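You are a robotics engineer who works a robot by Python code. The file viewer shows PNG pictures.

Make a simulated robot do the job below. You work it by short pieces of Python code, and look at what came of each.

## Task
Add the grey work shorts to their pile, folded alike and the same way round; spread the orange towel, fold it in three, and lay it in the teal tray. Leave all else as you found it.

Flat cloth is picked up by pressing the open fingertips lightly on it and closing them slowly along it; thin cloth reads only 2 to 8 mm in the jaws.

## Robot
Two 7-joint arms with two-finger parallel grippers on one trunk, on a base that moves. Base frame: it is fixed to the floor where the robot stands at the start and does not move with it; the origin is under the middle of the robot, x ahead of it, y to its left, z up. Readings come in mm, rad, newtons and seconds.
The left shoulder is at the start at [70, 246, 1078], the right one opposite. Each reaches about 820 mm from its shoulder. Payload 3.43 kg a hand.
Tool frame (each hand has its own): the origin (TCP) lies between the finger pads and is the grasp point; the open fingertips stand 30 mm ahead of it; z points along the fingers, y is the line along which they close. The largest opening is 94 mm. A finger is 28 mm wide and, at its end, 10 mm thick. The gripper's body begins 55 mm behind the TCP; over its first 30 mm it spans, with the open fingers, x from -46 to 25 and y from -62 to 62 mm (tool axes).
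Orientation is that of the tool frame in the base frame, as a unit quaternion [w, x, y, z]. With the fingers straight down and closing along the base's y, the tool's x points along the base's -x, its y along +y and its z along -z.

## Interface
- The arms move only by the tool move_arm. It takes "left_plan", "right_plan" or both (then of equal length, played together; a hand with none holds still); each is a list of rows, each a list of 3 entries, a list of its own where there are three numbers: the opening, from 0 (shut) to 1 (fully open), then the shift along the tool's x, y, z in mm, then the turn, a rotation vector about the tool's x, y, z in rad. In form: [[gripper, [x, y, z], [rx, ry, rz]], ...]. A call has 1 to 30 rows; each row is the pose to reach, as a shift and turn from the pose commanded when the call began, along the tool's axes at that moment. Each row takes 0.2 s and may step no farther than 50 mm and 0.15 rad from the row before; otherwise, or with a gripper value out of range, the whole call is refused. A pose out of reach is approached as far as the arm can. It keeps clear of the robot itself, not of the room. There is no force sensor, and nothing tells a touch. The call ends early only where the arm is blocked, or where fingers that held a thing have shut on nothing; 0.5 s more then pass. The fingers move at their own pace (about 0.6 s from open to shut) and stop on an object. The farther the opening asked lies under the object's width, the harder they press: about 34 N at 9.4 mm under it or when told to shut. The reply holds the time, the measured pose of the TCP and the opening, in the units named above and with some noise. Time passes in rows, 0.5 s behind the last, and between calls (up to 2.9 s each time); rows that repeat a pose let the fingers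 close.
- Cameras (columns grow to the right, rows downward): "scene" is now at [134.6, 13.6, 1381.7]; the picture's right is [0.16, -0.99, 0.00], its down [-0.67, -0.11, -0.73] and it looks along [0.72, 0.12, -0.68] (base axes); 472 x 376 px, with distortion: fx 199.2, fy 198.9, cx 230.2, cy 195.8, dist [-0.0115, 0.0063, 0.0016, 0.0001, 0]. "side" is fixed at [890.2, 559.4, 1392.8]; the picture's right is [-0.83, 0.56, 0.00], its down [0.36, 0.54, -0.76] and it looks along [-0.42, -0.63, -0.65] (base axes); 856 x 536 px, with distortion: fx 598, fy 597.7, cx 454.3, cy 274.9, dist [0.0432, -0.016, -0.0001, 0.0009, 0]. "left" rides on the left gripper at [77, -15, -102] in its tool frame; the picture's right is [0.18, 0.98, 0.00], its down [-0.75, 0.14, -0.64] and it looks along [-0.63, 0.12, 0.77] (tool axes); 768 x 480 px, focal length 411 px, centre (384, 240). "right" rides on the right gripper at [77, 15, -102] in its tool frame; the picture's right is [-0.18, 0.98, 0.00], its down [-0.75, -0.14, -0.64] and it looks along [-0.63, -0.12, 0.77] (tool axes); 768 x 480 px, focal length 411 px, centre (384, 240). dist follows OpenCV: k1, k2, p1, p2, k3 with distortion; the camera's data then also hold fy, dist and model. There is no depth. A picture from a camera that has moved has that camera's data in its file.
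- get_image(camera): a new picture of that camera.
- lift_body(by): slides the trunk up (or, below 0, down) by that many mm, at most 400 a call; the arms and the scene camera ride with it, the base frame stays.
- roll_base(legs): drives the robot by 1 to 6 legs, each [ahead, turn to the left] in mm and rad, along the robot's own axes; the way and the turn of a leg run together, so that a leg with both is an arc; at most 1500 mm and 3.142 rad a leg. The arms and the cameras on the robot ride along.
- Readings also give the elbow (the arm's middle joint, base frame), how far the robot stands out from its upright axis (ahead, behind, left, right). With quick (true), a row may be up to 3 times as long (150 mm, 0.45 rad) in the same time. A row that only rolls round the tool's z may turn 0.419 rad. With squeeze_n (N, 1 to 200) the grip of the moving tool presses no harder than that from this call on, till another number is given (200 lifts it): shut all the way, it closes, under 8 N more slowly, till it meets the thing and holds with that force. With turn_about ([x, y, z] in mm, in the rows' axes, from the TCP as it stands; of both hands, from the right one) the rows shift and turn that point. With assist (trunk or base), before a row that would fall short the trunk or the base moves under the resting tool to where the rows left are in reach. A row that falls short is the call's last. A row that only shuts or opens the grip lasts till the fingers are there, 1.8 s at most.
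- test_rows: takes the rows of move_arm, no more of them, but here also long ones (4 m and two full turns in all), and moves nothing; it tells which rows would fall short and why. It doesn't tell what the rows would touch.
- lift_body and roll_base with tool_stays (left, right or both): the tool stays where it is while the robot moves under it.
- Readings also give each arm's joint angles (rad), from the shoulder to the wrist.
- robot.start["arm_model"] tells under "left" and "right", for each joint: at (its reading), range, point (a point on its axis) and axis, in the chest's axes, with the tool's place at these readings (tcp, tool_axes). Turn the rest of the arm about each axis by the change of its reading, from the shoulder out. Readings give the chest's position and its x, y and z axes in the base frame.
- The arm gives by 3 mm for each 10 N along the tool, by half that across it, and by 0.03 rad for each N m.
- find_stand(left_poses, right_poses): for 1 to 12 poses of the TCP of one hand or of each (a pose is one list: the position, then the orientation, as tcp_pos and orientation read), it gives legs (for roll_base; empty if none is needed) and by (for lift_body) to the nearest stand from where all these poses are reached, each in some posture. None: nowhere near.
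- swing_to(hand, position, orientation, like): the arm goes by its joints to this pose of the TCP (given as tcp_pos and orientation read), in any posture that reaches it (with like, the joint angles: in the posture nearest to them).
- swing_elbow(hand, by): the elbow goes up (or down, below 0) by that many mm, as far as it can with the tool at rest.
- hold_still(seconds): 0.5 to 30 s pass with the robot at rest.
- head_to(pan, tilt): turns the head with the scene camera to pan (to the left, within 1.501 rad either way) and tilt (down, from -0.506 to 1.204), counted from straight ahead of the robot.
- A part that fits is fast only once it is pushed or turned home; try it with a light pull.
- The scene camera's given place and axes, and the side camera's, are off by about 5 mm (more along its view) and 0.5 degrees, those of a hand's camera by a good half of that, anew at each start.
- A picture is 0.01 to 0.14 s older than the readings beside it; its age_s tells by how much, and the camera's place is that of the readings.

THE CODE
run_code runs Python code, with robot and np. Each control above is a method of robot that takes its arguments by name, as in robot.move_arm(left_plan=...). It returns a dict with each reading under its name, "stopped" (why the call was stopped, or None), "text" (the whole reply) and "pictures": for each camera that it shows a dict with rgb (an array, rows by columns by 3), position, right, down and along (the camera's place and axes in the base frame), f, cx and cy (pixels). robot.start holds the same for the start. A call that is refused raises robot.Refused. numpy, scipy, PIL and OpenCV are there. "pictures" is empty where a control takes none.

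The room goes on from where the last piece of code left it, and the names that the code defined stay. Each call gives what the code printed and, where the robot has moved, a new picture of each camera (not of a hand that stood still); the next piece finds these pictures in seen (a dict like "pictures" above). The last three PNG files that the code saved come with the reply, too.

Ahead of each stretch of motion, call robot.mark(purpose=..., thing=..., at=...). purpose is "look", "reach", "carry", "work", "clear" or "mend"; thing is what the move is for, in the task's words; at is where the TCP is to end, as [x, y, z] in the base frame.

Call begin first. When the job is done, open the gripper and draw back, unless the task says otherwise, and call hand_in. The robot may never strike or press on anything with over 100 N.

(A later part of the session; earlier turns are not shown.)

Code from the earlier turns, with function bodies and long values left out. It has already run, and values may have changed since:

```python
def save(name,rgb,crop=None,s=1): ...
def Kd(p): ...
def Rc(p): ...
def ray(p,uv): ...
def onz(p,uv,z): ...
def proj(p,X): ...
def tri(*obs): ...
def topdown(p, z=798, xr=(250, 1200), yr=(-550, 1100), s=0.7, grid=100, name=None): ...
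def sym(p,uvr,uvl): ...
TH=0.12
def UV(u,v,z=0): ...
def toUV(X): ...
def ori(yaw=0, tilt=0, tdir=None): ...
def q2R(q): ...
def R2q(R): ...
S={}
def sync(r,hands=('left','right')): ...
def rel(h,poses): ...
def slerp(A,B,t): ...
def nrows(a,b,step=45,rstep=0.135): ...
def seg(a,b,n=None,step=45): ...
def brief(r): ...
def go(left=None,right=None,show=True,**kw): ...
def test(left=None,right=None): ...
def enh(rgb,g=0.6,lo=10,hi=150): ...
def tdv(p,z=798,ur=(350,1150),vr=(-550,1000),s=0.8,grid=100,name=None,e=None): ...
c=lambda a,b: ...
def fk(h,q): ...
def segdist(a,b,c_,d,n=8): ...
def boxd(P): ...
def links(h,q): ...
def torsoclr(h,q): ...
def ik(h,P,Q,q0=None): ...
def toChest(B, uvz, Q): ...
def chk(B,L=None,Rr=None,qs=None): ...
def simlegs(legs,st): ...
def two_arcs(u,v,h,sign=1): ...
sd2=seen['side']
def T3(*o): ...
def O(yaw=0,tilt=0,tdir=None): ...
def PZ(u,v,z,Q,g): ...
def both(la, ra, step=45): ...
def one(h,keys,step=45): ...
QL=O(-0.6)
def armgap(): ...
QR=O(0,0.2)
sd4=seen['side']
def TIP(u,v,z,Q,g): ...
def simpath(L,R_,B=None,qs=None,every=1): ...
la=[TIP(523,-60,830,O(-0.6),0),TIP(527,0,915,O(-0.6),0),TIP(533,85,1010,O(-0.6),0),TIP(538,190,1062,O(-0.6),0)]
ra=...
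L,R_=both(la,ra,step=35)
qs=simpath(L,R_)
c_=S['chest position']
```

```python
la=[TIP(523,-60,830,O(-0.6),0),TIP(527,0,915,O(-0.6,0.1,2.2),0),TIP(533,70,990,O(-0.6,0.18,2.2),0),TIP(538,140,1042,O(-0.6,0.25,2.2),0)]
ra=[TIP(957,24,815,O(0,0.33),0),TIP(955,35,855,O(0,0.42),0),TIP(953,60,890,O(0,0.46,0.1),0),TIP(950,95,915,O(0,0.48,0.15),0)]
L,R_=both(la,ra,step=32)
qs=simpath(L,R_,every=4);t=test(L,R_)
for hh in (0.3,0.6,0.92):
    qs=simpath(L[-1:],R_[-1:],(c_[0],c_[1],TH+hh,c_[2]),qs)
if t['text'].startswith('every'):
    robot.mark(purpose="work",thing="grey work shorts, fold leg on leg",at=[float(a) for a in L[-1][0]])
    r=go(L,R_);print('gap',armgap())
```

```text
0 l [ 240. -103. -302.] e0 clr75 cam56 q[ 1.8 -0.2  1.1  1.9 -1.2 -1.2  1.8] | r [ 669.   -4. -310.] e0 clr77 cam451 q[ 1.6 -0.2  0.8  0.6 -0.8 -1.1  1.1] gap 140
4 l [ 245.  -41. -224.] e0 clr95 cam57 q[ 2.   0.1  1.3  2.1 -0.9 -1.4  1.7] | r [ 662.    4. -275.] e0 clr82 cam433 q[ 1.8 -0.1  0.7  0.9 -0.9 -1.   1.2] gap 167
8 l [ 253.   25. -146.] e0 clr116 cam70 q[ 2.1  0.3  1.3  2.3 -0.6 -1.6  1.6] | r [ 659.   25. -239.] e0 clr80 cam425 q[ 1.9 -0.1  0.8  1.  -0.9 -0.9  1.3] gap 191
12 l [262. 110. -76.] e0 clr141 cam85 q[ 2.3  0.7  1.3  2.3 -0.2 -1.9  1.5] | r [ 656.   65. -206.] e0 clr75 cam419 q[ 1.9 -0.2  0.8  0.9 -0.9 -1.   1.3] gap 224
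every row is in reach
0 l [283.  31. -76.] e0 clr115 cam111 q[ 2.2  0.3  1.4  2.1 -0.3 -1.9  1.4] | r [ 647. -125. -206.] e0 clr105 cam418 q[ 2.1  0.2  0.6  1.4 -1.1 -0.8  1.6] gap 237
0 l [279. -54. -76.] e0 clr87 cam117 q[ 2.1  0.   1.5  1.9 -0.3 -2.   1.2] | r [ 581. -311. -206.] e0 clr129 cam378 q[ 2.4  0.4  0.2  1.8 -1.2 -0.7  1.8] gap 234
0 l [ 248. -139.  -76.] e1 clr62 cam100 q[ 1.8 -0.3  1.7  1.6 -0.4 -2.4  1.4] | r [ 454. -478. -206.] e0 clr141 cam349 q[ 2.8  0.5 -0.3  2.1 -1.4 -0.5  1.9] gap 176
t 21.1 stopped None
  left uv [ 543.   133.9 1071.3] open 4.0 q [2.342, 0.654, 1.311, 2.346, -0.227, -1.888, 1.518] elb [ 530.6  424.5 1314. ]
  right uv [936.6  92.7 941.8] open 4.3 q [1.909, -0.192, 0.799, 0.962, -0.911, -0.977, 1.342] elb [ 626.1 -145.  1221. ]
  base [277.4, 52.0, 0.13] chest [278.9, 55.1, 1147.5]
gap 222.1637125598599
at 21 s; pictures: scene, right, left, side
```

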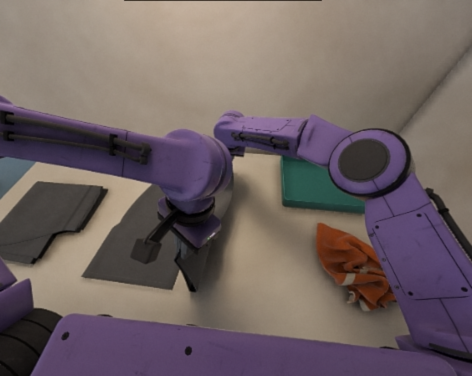

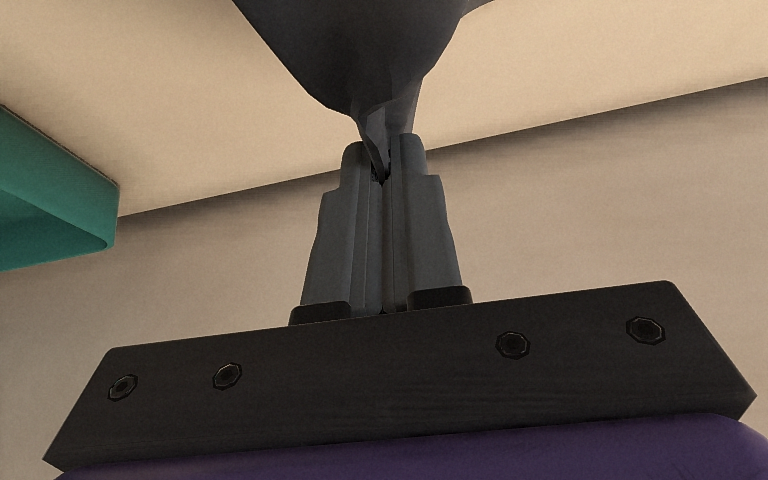

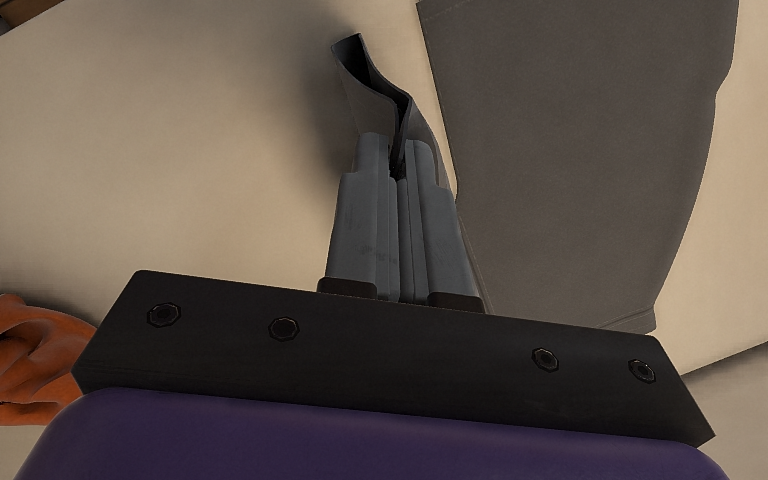

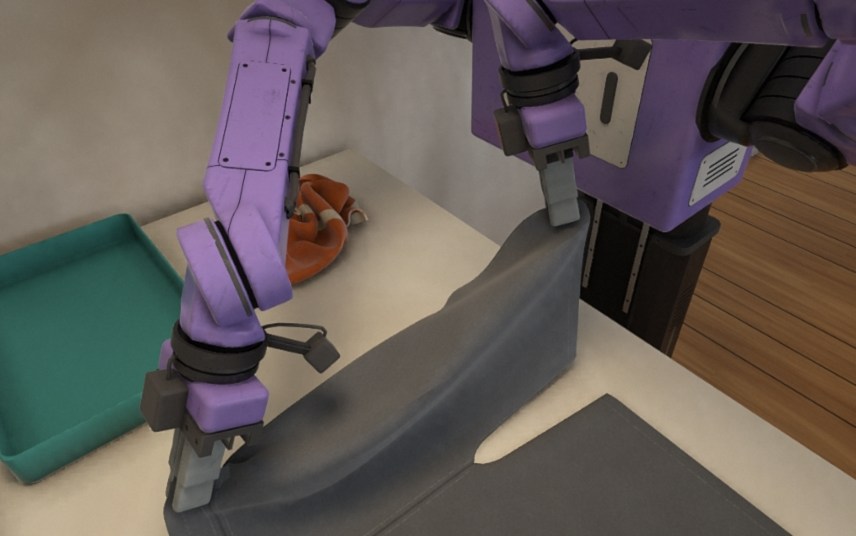

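```python
r=robot.roll_base(legs=[[0,0.8]],tool_stays='both');sync(r);brief(r);print('gap',armgap())
```

```text
t 30.0 stopped None
  left uv [ 543.9  133.4 1071.4] open 4.0 q [2.138, -0.161, 1.552, 1.709, -0.337, -2.019, 1.077] elb [ 371.   362.2 1299. ]
  right uv [936.8  91.9 942. ] open 4.3 q [2.697, 0.627, -0.086, 2.014, -1.401, -0.668, 1.878] elb [ 721.4 -123.3 1346. ]
  base [276.2, 54.2, 0.929] chest [279.0, 55.3, 1148.1]
gap 206.0903416157069
at 30 s; pictures: scene, side
```

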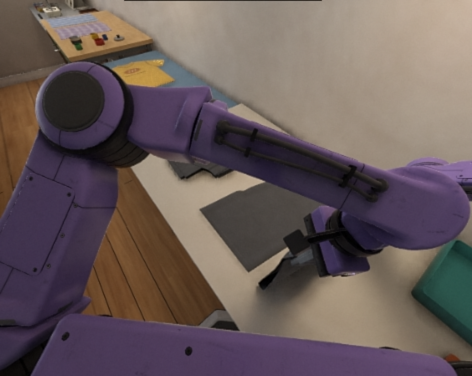

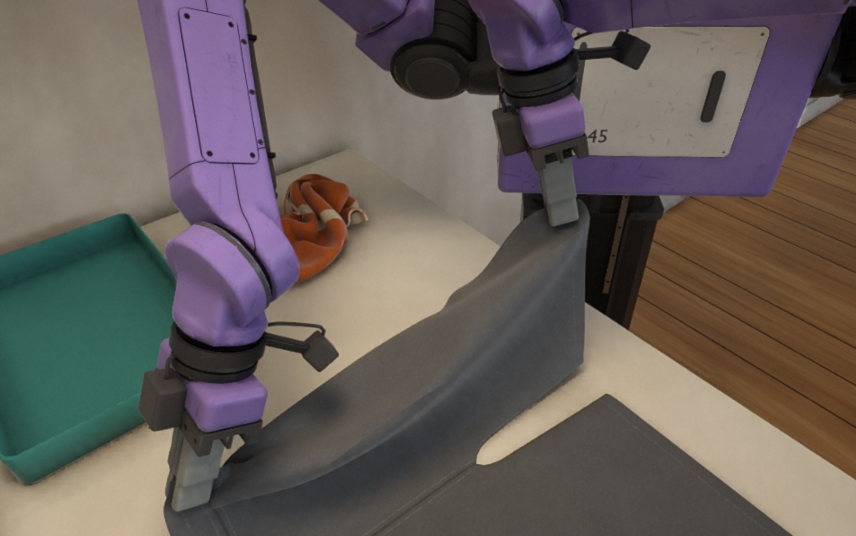

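```python
la=[TIP(530,205,1058,O(-0.4,0.0),0),TIP(526,300,1030,O(-0.05,0.25,-1.3),0),TIP(524,385,962,O(0.3,0.5,-1.15),0),TIP(522,438,875,O(0.5,0.7,-1.07),0)]
ra=[TIP(955,160,938,O(0,0.4,-0.2),0),TIP(957,228,926,O(0,0.45,-0.6),0),TIP(957,280,888,O(0,0.5,-0.7),0),TIP(957,308,848,O(0,0.5,-0.65),0)]
L,R_=both(la,ra,step=32)
qs=simpath(L,R_,every=3);t=test(L,R_)
```

```text
0 l [275. -91. -71.] e0 clr81 cam119 q[ 2.1 -0.   1.6  1.8 -0.4 -2.   1.1] | r [ 520. -409. -198.] e0 clr143 cam367 q[ 2.6  0.6  0.   1.9 -1.2 -0.8  1.8] gap 239
3 l [320. -33. -67.] e0 clr116 cam156 q[ 2.   0.3  1.6  2.  -0.5 -1.8  1.1] | r [ 571. -368. -186.] e0 clr130 cam408 q[ 2.4  0.5  0.2  1.6 -0.9 -1.1  1.7] gap 317
6 l [373.  23. -89.] e0 clr140 cam203 q[ 1.9  0.6  1.6  2.  -0.6 -1.7  1.1] | r [ 612. -332. -195.] e0 clr116 cam448 q[ 2.2  0.3  0.3  1.3 -0.7 -1.3  1.7] gap 338
9 l [ 419.   73. -142.] e0 clr156 cam244 q[ 1.7  0.8  1.5  2.  -0.7 -1.5  0.9] | r [ 641. -304. -224.] e0 clr108 cam476 q[ 2.   0.2  0.4  1.1 -0.6 -1.4  1.7] gap 360
12 l [ 453.  112. -205.] e0 clr162 cam277 q[ 1.5  0.9  1.5  1.9 -0.7 -1.4  0.8] | r [ 661. -285. -254.] e0 clr103 cam495 q[ 1.9  0.1  0.4  0.9 -0.6 -1.4  1.7] gap 385
14 l [ 472.  133. -250.] e0 clr163 cam298 q[ 1.4  0.9  1.5  1.7 -0.7 -1.3  0.6] | r [ 670. -275. -274.] e0 clr101 cam505 q[ 1.8  0.   0.4  0.7 -0.6 -1.4  1.7] gap 404
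every row is in reach
at 30 s; pictures: scene, side
```

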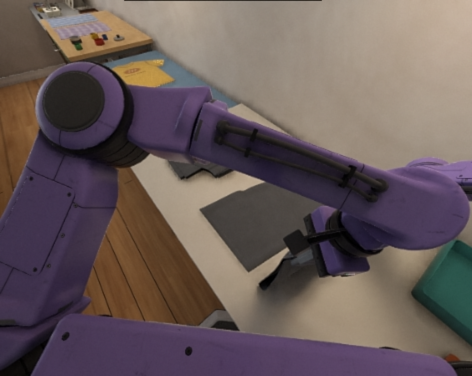

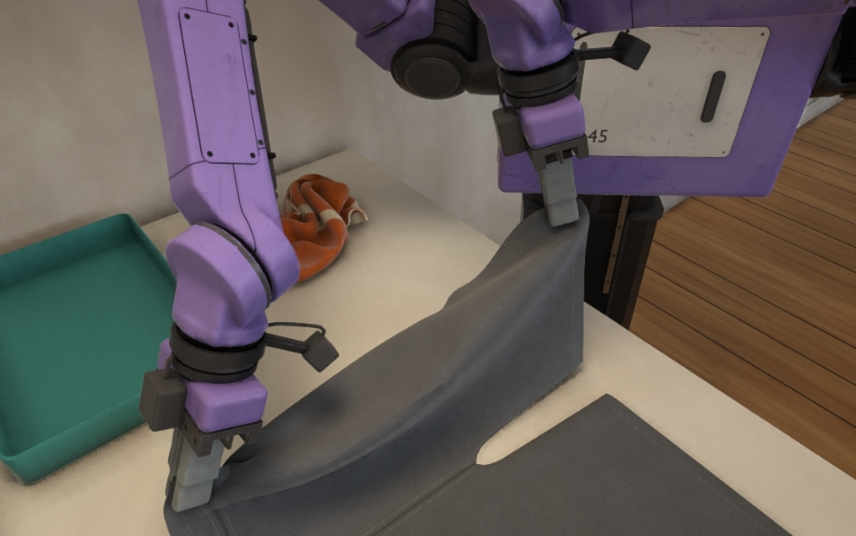

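```python
robot.mark(purpose="work",thing="grey work shorts, fold leg on leg",at=[float(a) for a in L[-1][0]])
r=go(L,R_);print('gap',armgap())
```

```text
t 34.6 stopped None
  left uv [511.6 455.  897.9] open 3.6 q [1.384, 0.948, 1.513, 1.731, -0.66, -1.319, 0.637] elb [ 126.3  529.7 1110. ]
  right uv [945.5 316.8 874.5] open 4.3 q [1.775, 0.04, 0.354, 0.759, -0.546, -1.407, 1.693] elb [ 710.4  110.8 1179. ]
  base [276.2, 54.2, 0.929] chest [278.7, 55.5, 1147.5]
gap 404.86621880378146
at 35 s; pictures: scene, right, left, side
```

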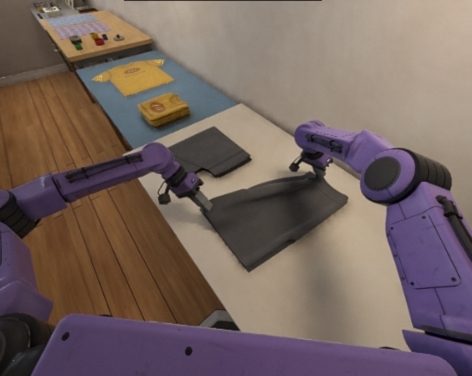

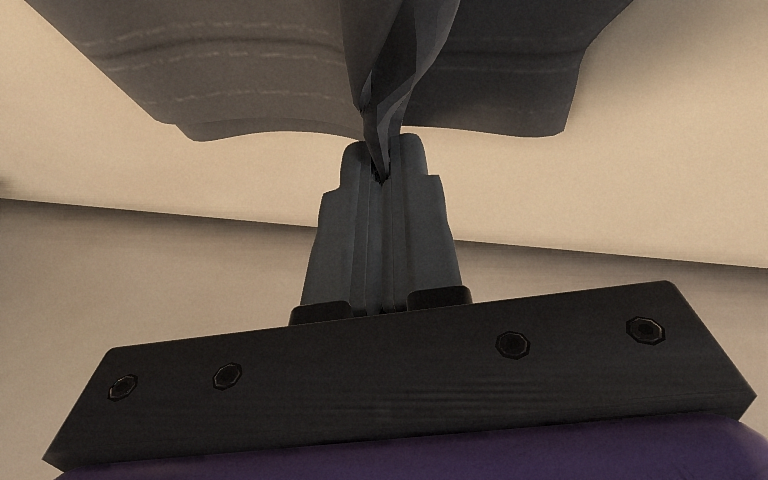

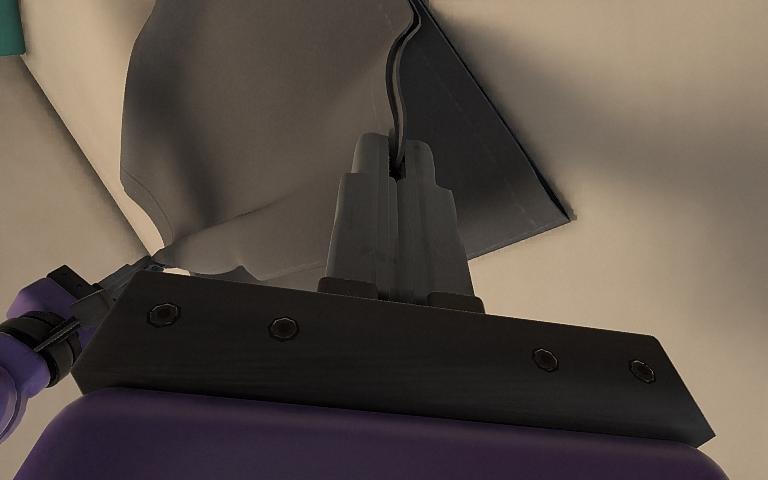

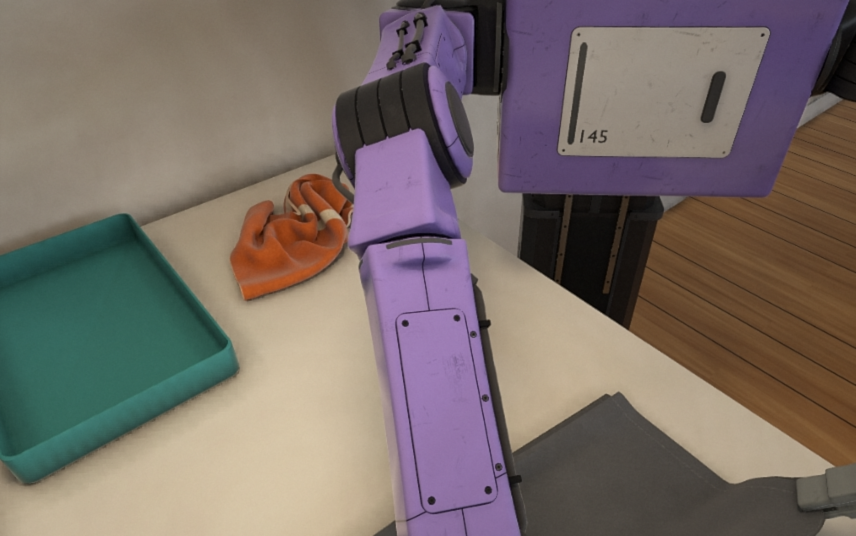

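```python
R5=seen['right'];L5=seen['left'];SC5=seen['scene'];sd5=seen['side']
print('lower hem corner',toUV(onz(L5,(570,220),801)))
print('lower waist corner',toUV(onz(R5,(565,132),812)),'band',toUV(onz(R5,(584,55),804)))
print('fold at waist',toUV(onz(R5,(193,141),820)),toUV(onz(R5,(160,122),808)))
print('inner hem top/low',toUV(onz(sd5,(620,392),805)),toUV(onz(sd5,(607,394),801)))
save('a.png',enh(SC5['rgb'],0.8,10,170),(150,130,370,290),6)
tdv(SC5,805,(400,1050),(50,650),1.3,50,'b.png',(0.9,10,190));
```

```text
lower hem corner [510.7 496.6 801. ]
lower waist corner [973.7 371.4 812. ] band [944.  372.9 804. ]
fold at waist [974.6 193.2 820. ] [974.1 165.5 808. ]
inner hem top/low [492.8 229.6 805. ] [504.3 219.6 801. ]
at 35 s; pictures: a.png, b.png
```

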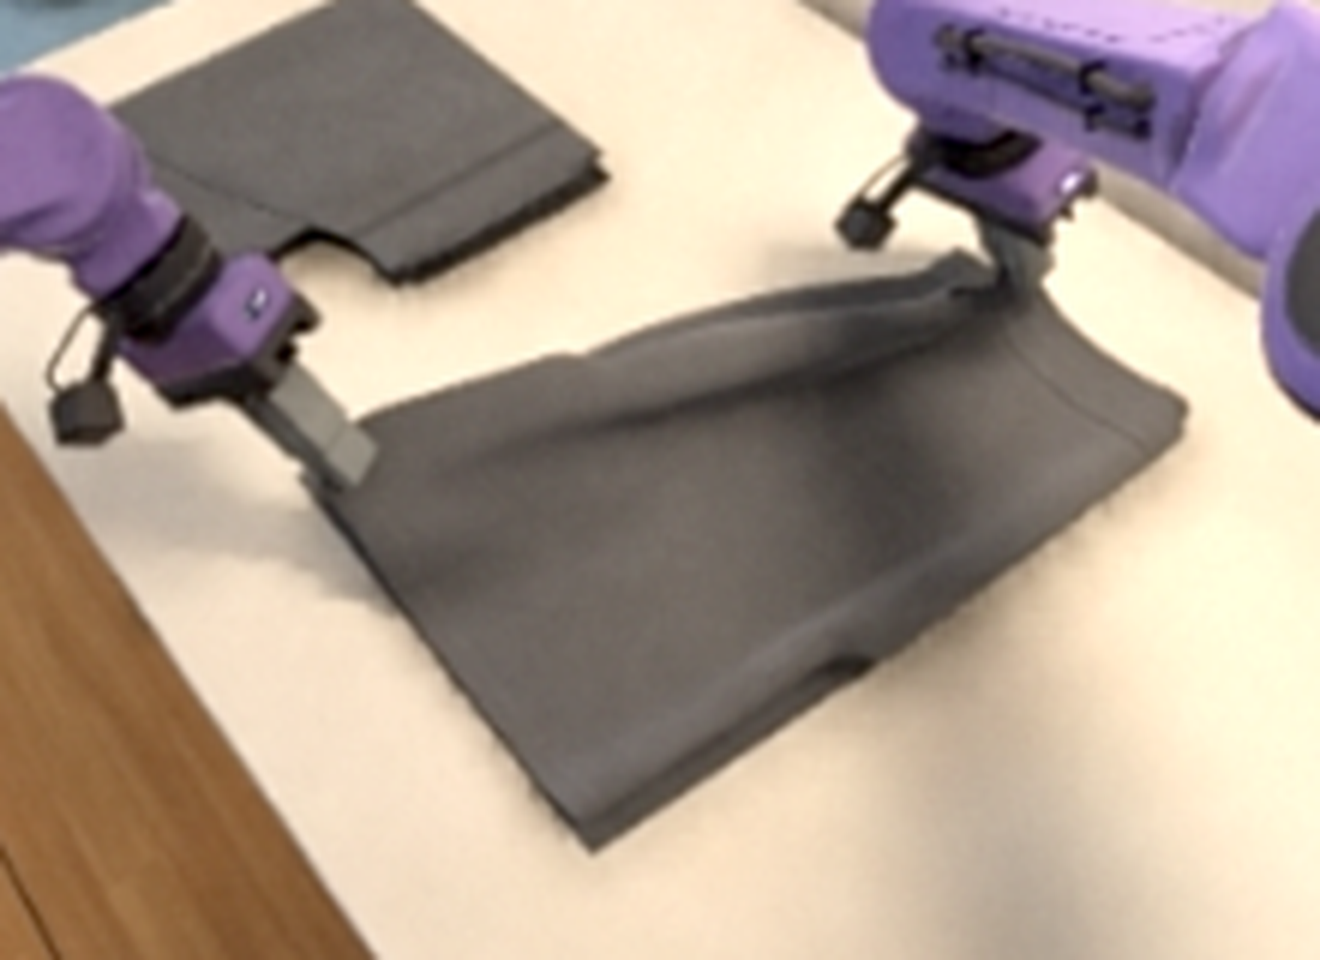

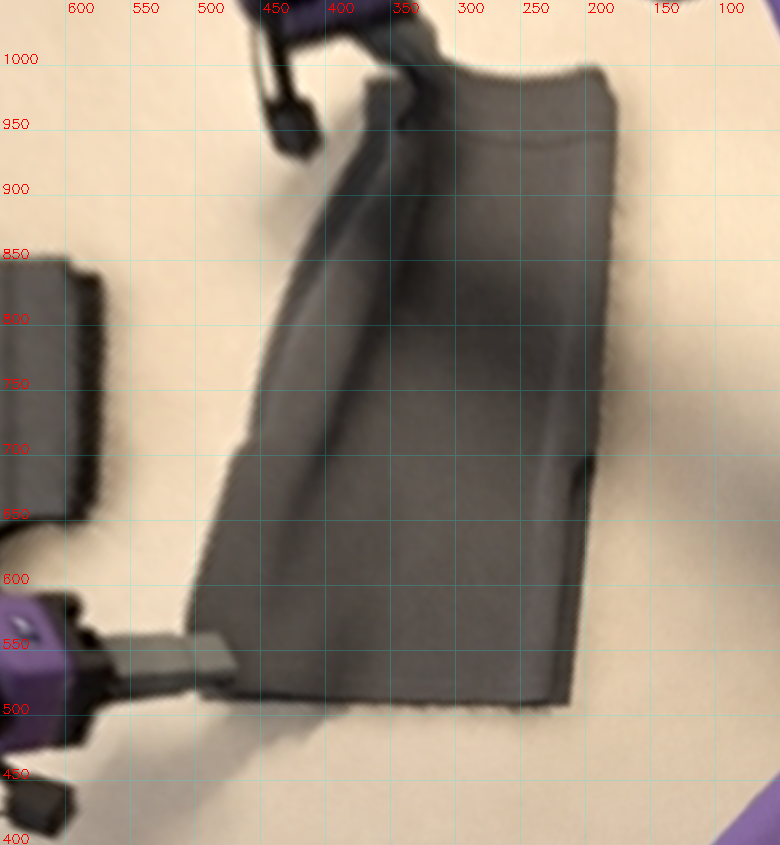

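```python
QL=O(0.5,0.7,-1.07);QR=O(0,0.5,-0.5)
la=[TIP(527,452,845,QL,0),TIP(530,458,822,QL,0)]
ra=[TIP(957,321,836,QR,0),TIP(957,328,824,QR,0)]
L,R_=both(la,ra,step=20)
L+=[TIP(530,458,822,QL,0.15),TIP(530,458,823,QL,0.3),TIP(530,458,823,QL,0.3)]
R_+=[TIP(957,328,824,QR,0.15),TIP(957,328,825,QR,0.3),TIP(957,328,825,QR,0.3)]
L2_=seg(L[-1],TIP(512,490,845,QL,0.3),2)+seg(TIP(512,490,845,QL,0.3),TIP(500,520,930,O(0.4,0.45,-1.07),0.5),3)
R2_=seg(R_[-1],TIP(948,340,855,QR,0.3),2)+seg(TIP(948,340,855,QR,0.3),TIP(945,340,925,O(0,0.45,-0.2),0.5),3)
t=test(L+L2_,R_+R2_)
if t['text'].startswith('every'):
    robot.mark(purpose="work",thing="grey work shorts, fold leg on leg",at=[float(a) for a in L[-1][0]])
    r=go(L,R_)
    robot.mark(purpose="clear",thing="grey work shorts",at=[float(a) for a in L2_[-1][0]])
    r=go(L2_,R2_)
```

```text
every row is in reach
t 41.0 stopped None
  left uv [519.  474.7 846. ] open 27.7 q [1.285, 0.876, 1.515, 1.574, -0.681, -1.29, 0.503] elb [ 143.1  526.7 1088. ]
  right uv [944.6 334.7 851.2] open 28.4 q [1.702, 0.005, 0.346, 0.686, -0.583, -1.319, 1.689] elb [ 704.3  118.5 1158. ]
  base [276.2, 54.2, 0.929] chest [278.7, 55.6, 1147.7]
t 43.3 stopped None
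  left uv [493.3 531.1 956.7] open 46.8 q [1.576, 0.956, 1.513, 1.641, -0.66, -1.628, 0.705] elb [ 125.6  531.8 1146. ]
  right uv [932.  343.2 952.1] open 46.8 q [2.044, 0.101, 0.401, 1.042, -0.632, -1.229, 1.728] elb [ 709.4   85.7 1254. ]
  base [276.2, 54.2, 0.929] chest [278.7, 55.7, 1146.6]
at 43 s; pictures: scene, right, left, side
```

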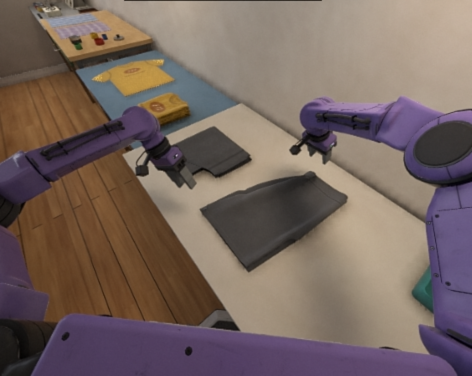

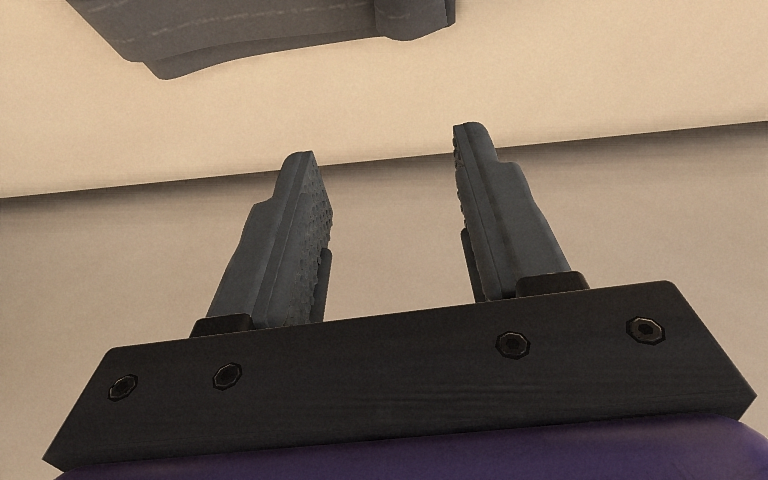

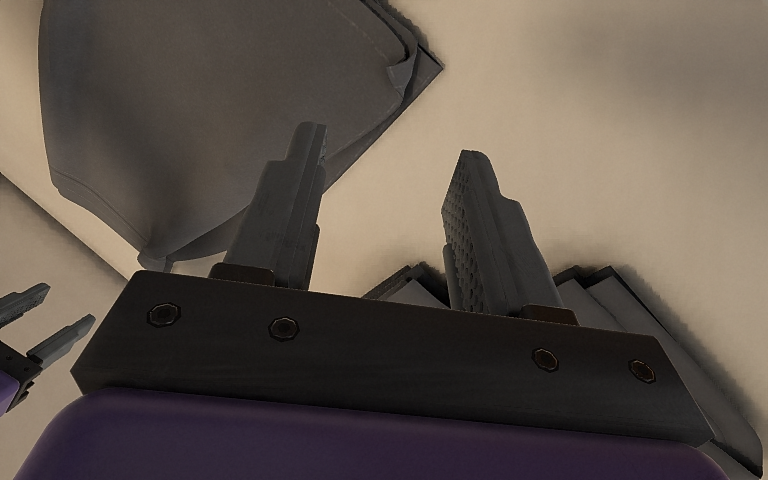

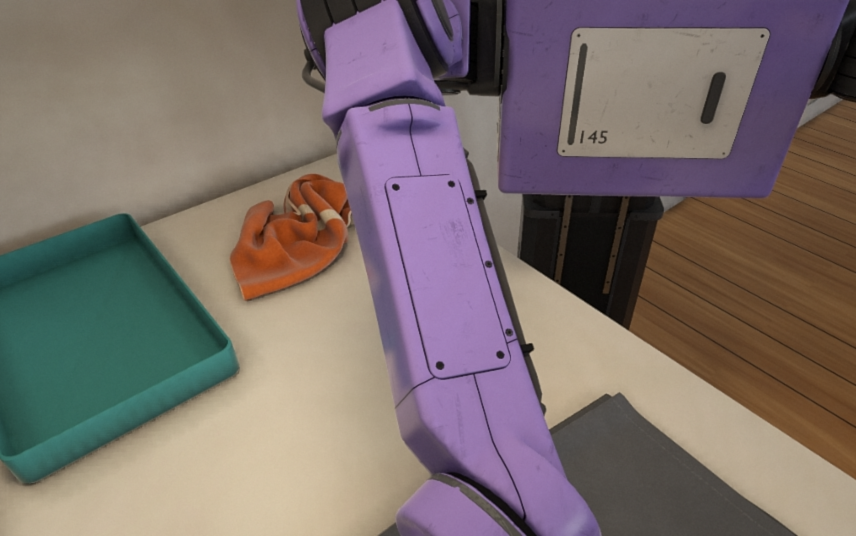

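```python
R6=seen['right'];L6=seen['left'];SC6=seen['scene'];sd6=seen['side']
save('a.png',enh(L6['rgb'],0.7,10,140),(280,0,500,180),5)
save('b.png',enh(R6['rgb'],0.8,10,170),(60,0,480,100),3.2)
save('c.png',enh(SC6['rgb'],0.8,10,150),(190,155,360,280),7)
```

```text
at 43 s; pictures: a.png, b.png, c.png
```

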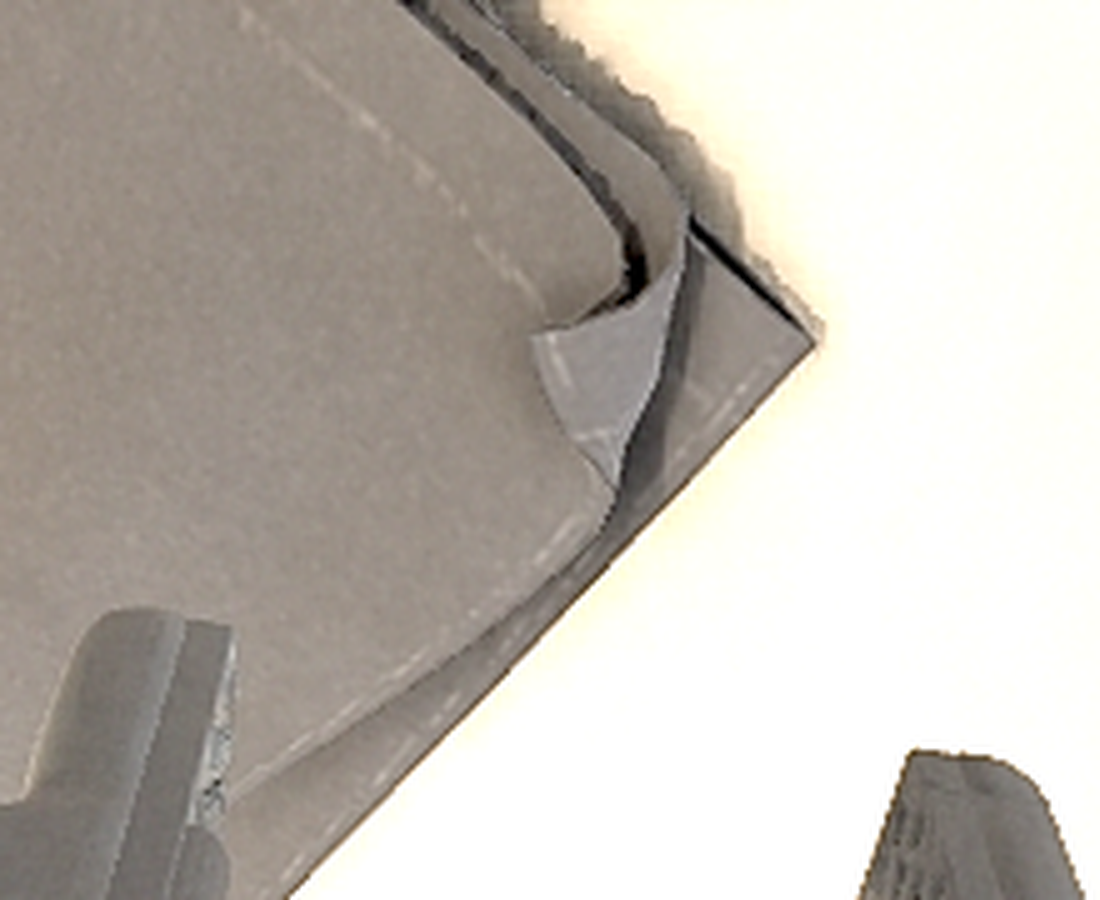

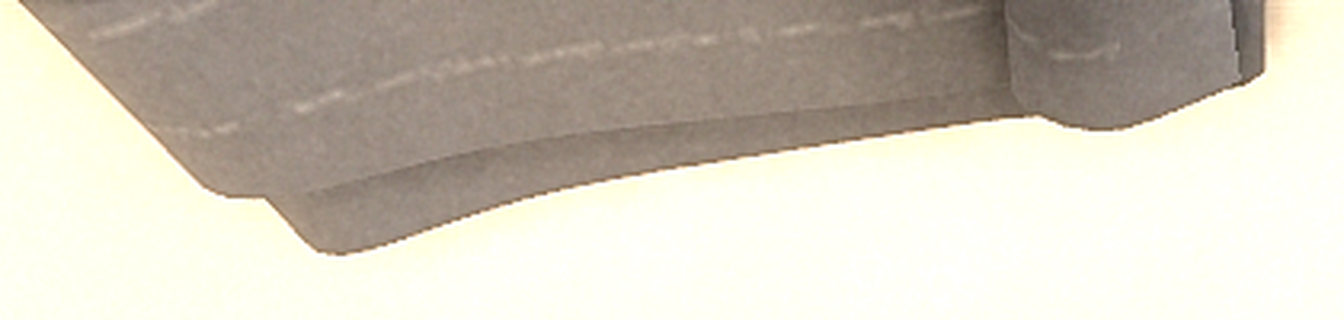

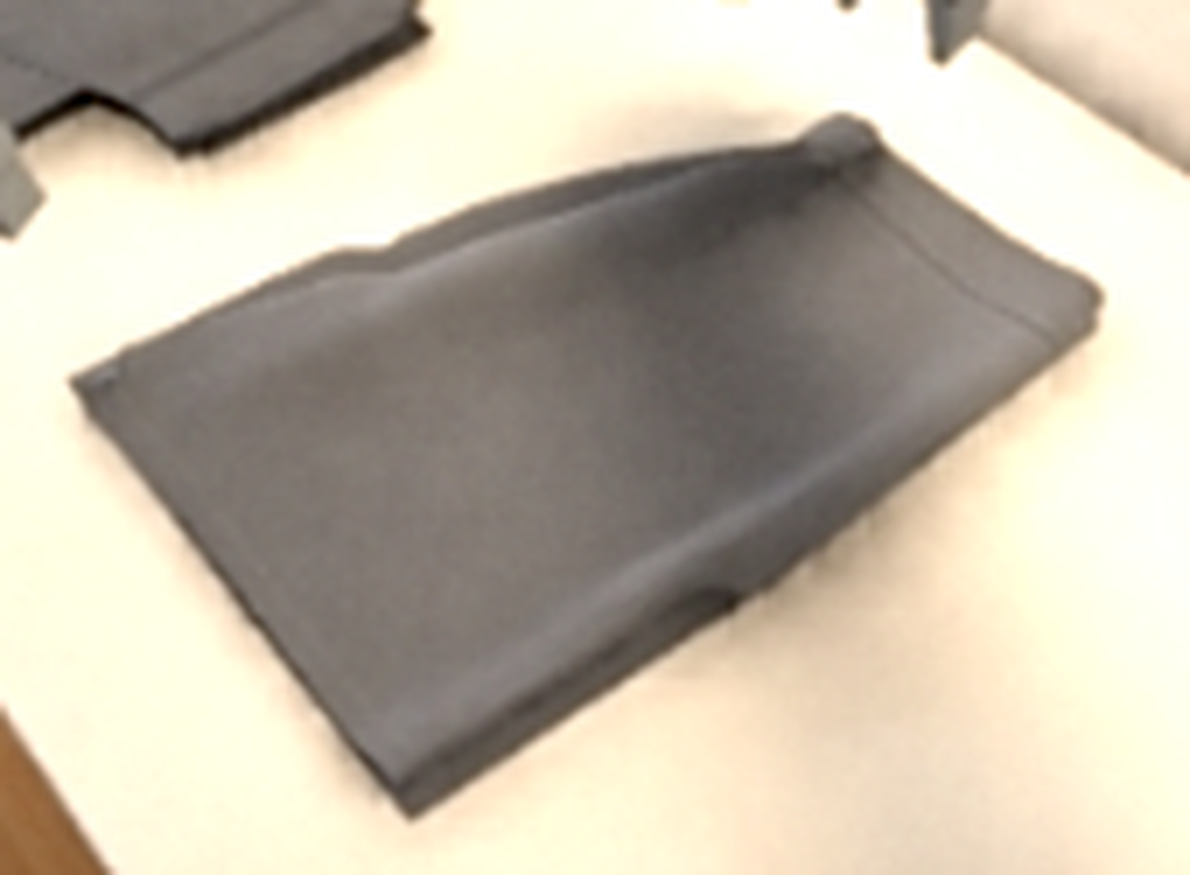

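```python
L7=robot.get_image(camera='left')['pictures']['left'];R7=robot.get_image(camera='right')['pictures']['right']
save('a.png',enh(L7['rgb'],0.7,10,140),(280,0,500,180),3)
save('b.png',enh(L7['rgb'],0.7,10,140),(30,160,260,290),5)
save('c.png',enh(R7['rgb'],0.7,10,150),(340,0,480,70),8)
for z in (805,815,825):print(z,'ear tip',toUV(onz(L7,(387,67),z)),'base',toUV(onz(L7,(418,43),z)),toUV(onz(L7,(403,98),z)),'corner',toUV(onz(L7,(443,68),801)))
for z in (810,825,840):print(z,'roll',toUV(onz(R7,(376,30),z)),toUV(onz(R7,(407,40),z)),toUV(onz(R7,(447,25),z)),toUV(onz(R7,(455,22),z)))
```

```text
805 ear tip [531.1 470.6 805. ] base [506.7 478.5 805. ] [539.3 490.1 805. ] corner [509.1 498.6 801. ]
815 ear tip [526.  472.9 815. ] base [502.7 480.4 815. ] [534.  491.6 815. ] corner [509.1 498.6 801. ]
825 ear tip [521.  475.2 825. ] base [498.6 482.4 825. ] [528.6 493.1 825. ] corner [509.1 498.6 801. ]
810 roll [973.1 329.1 810. ] [982.6 345.  810. ] [976.9 367.8 810. ] [975.9 372.1 810. ]
825 roll [961.4 331.8 825. ] [970.1 346.6 825. ] [964.9 367.6 825. ] [964.  371.6 825. ]
840 roll [949.7 334.5 840. ] [957.7 348.1 840. ] [952.9 367.4 840. ] [952.  371.1 840. ]
at 43 s; pictures: a.png, b.png, c.png
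```

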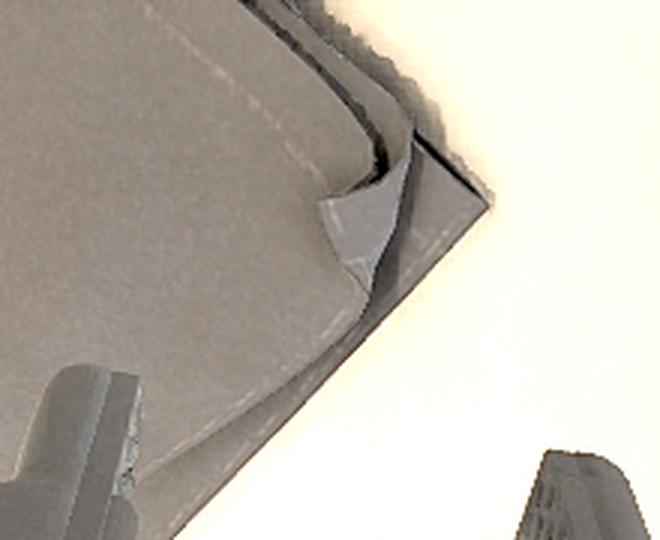

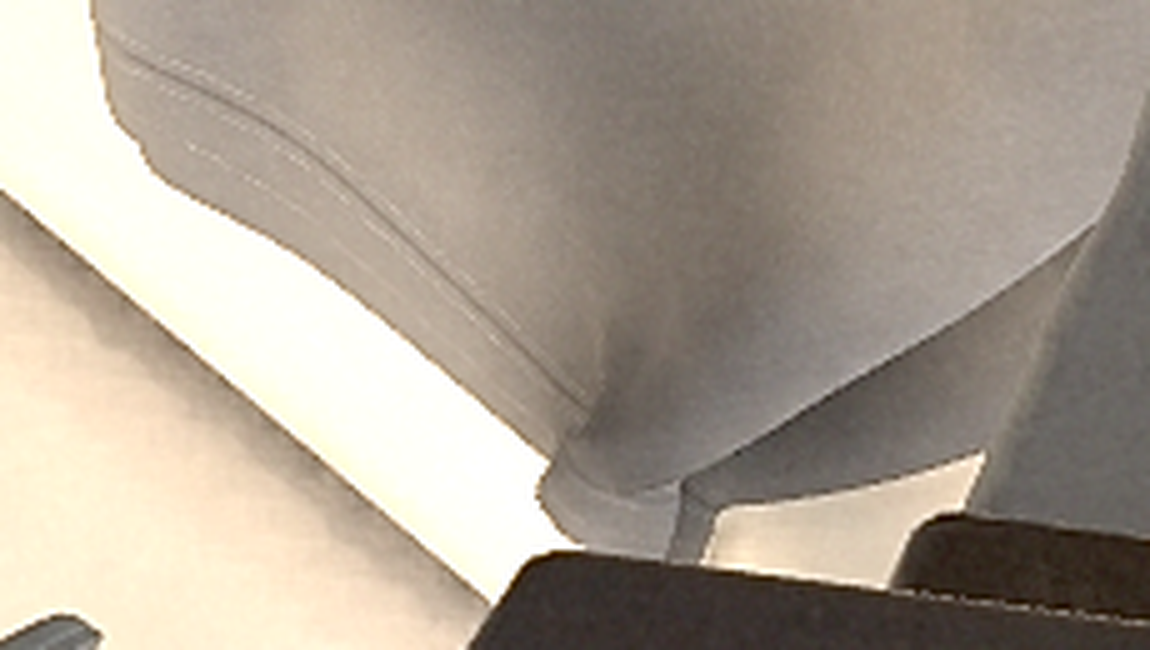

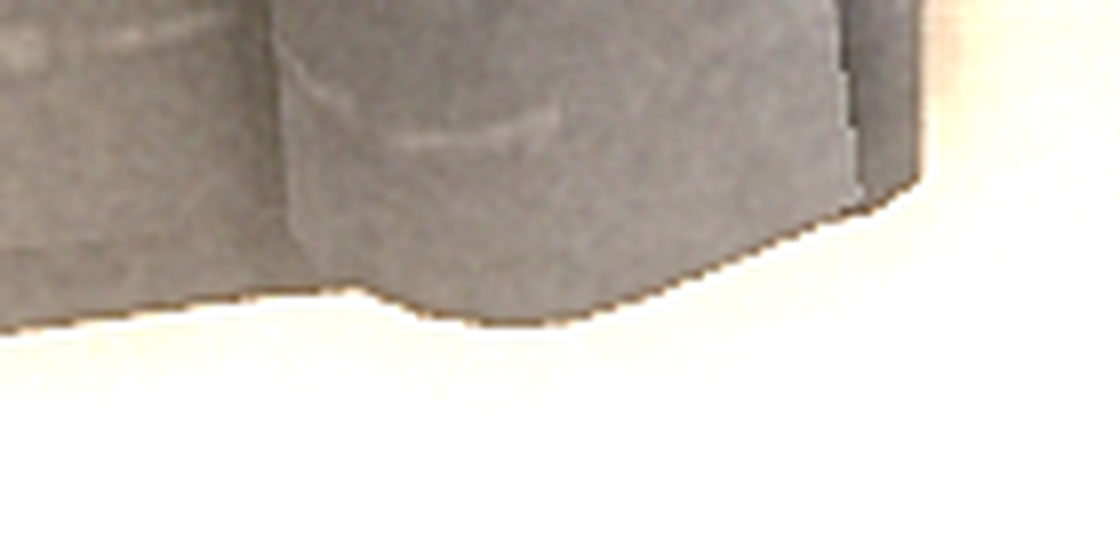

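```python
QL=O(0.33)
L=one('left',[TIP(532,448,835,QL,0.0)],step=35)
robot.mark(purpose="mend",thing="grey work shorts, dog-eared hem corner",at=[float(a) for a in L[-1][0]])
r=go(left=L)
L8=robot.get_image(camera='left')['pictures']['left']
save('a.png',enh(L8['rgb'],0.7,10,140),(300,0,620,220),4)
```

```text
t 44.7 stopped None
  left uv [530.8 447.9 864.7] open 0.0 q [1.564, 0.642, 1.319, 1.782, -1.166, -1.578, 1.133] elb [ 215.5  526.  1139. ]
  right uv [931.4 343.6 952.2] open 46.8 q [2.042, 0.101, 0.401, 1.04, -0.632, -1.225, 1.728] elb [ 709.4   85.7 1255. ]
  base [276.2, 54.2, 0.929] chest [278.2, 55.9, 1148.1]
at 45 s; pictures: scene, left, side, a.png
```

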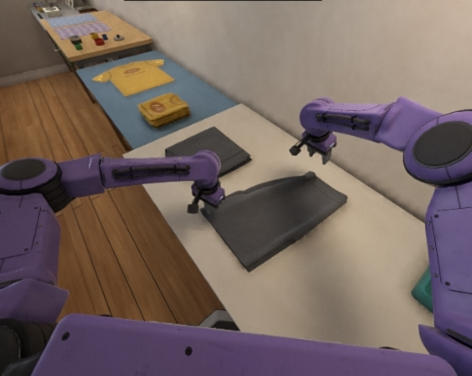

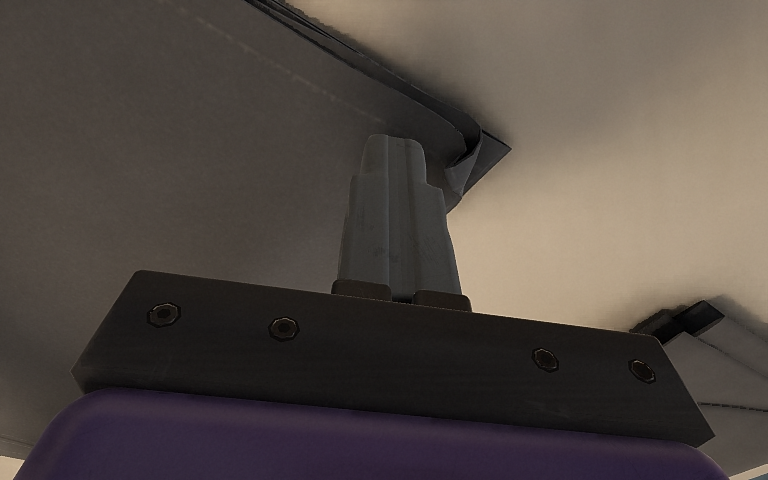

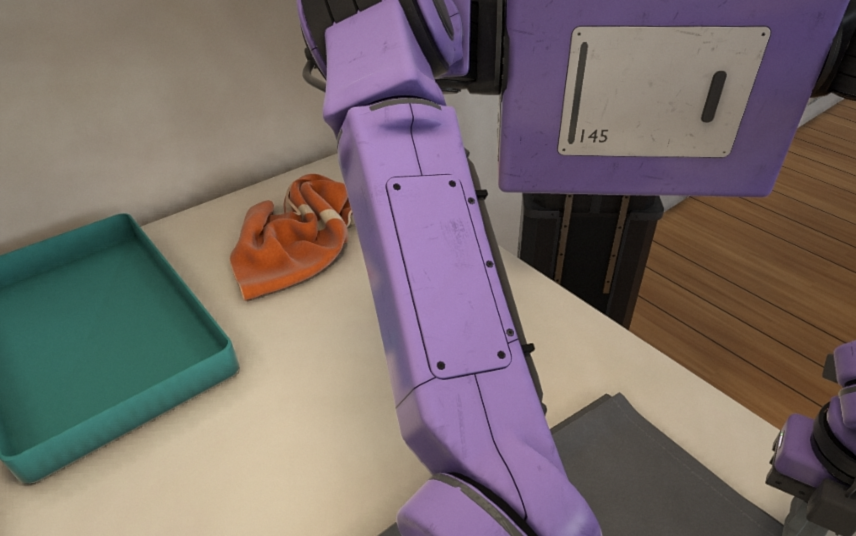

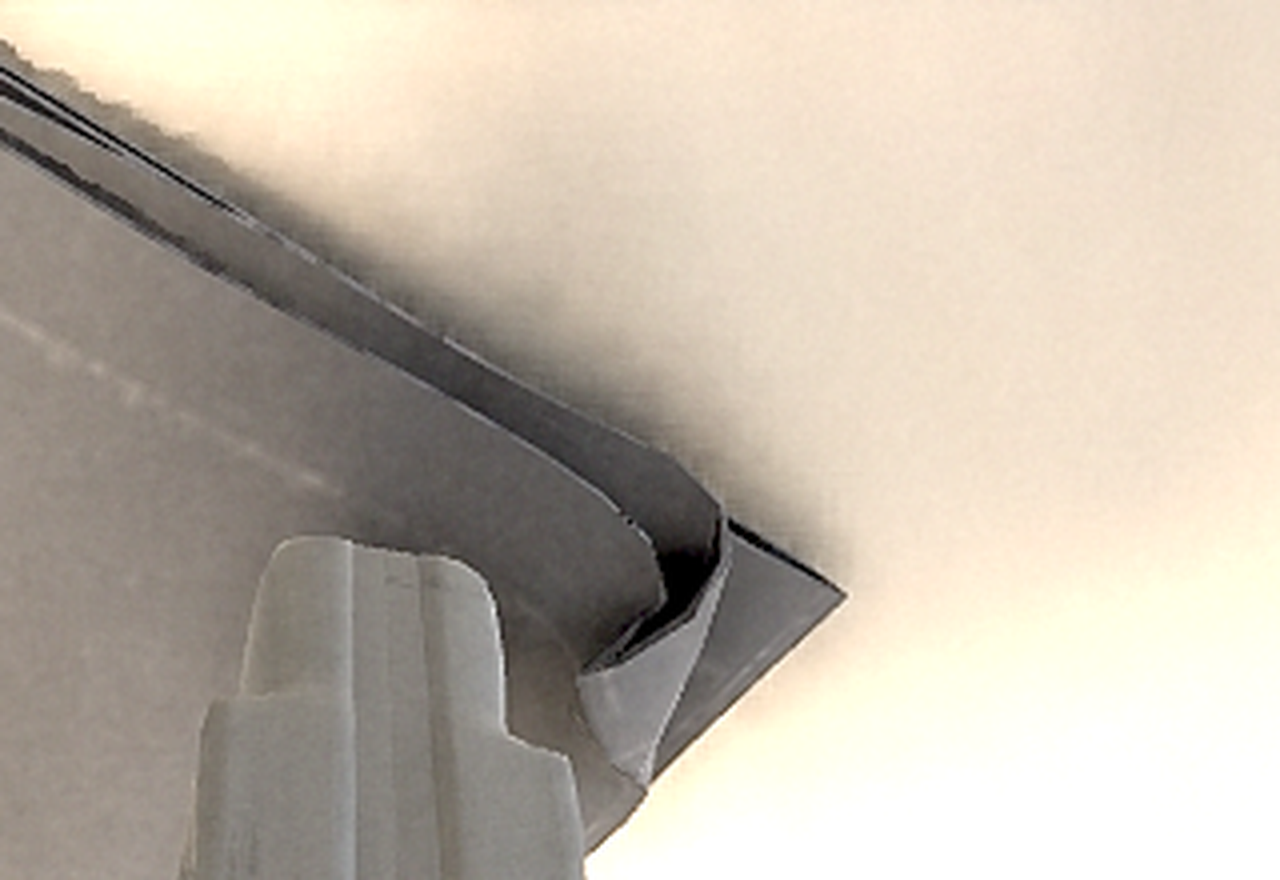

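```python
print('tip',T3((L7,(386.5,67)),(L8,(444.7,169.5))))
print('lower corner',T3((L7,(443.3,68.5)),(L8,(511.7,149))))
print('base near',T3((L7,(418,43)),(L8,(481,128))))
print('base far',T3((L7,(403.5,98)),(L8,(461.5,197))))
```

```text
tip (array([525.7, 473.1, 816.9]), [0.4, 0.4])
lower corner (array([509.1, 499.1, 802.2]), [0.4, 0.4])
base near (array([506.4, 479. , 807.3]), [0.6, 0.6])
base far (array([536.8, 491.1, 809.7]), [0.3, 0.3])
at 45 s; pictures: none, as the robot has not moved
```

```python
L=one('left',[TIP(535,452,810,QL,0.0),TIP(514,496,809.5,QL,0.0)],step=14)
L+=seg(L[-1],TIP(512,490,850,QL,0.0),2)
robot.mark(purpose="mend",thing="grey work shorts, dog-eared hem corner",at=[float(a) for a in L[-1][0]])
r=go(left=L)
L8=robot.get_image(camera='left')['pictures']['left']
save('a.png',enh(L8['rgb'],0.7,10,140),(200,0,560,240),3)
```

```text
t 46.9 stopped None
  left uv [510.9 490.2 879.6] open 0.0 q [1.597, 0.745, 1.326, 1.773, -1.121, -1.606, 1.026] elb [ 186.   531.6 1146. ]
  right uv [931.8 343.3 952.4] open 46.8 q [2.044, 0.101, 0.401, 1.042, -0.632, -1.229, 1.728] elb [ 709.4   85.7 1254. ]
  base [276.2, 54.2, 0.929] chest [278.6, 55.8, 1146.7]
at 47 s; pictures: scene, left, side, a.png
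```

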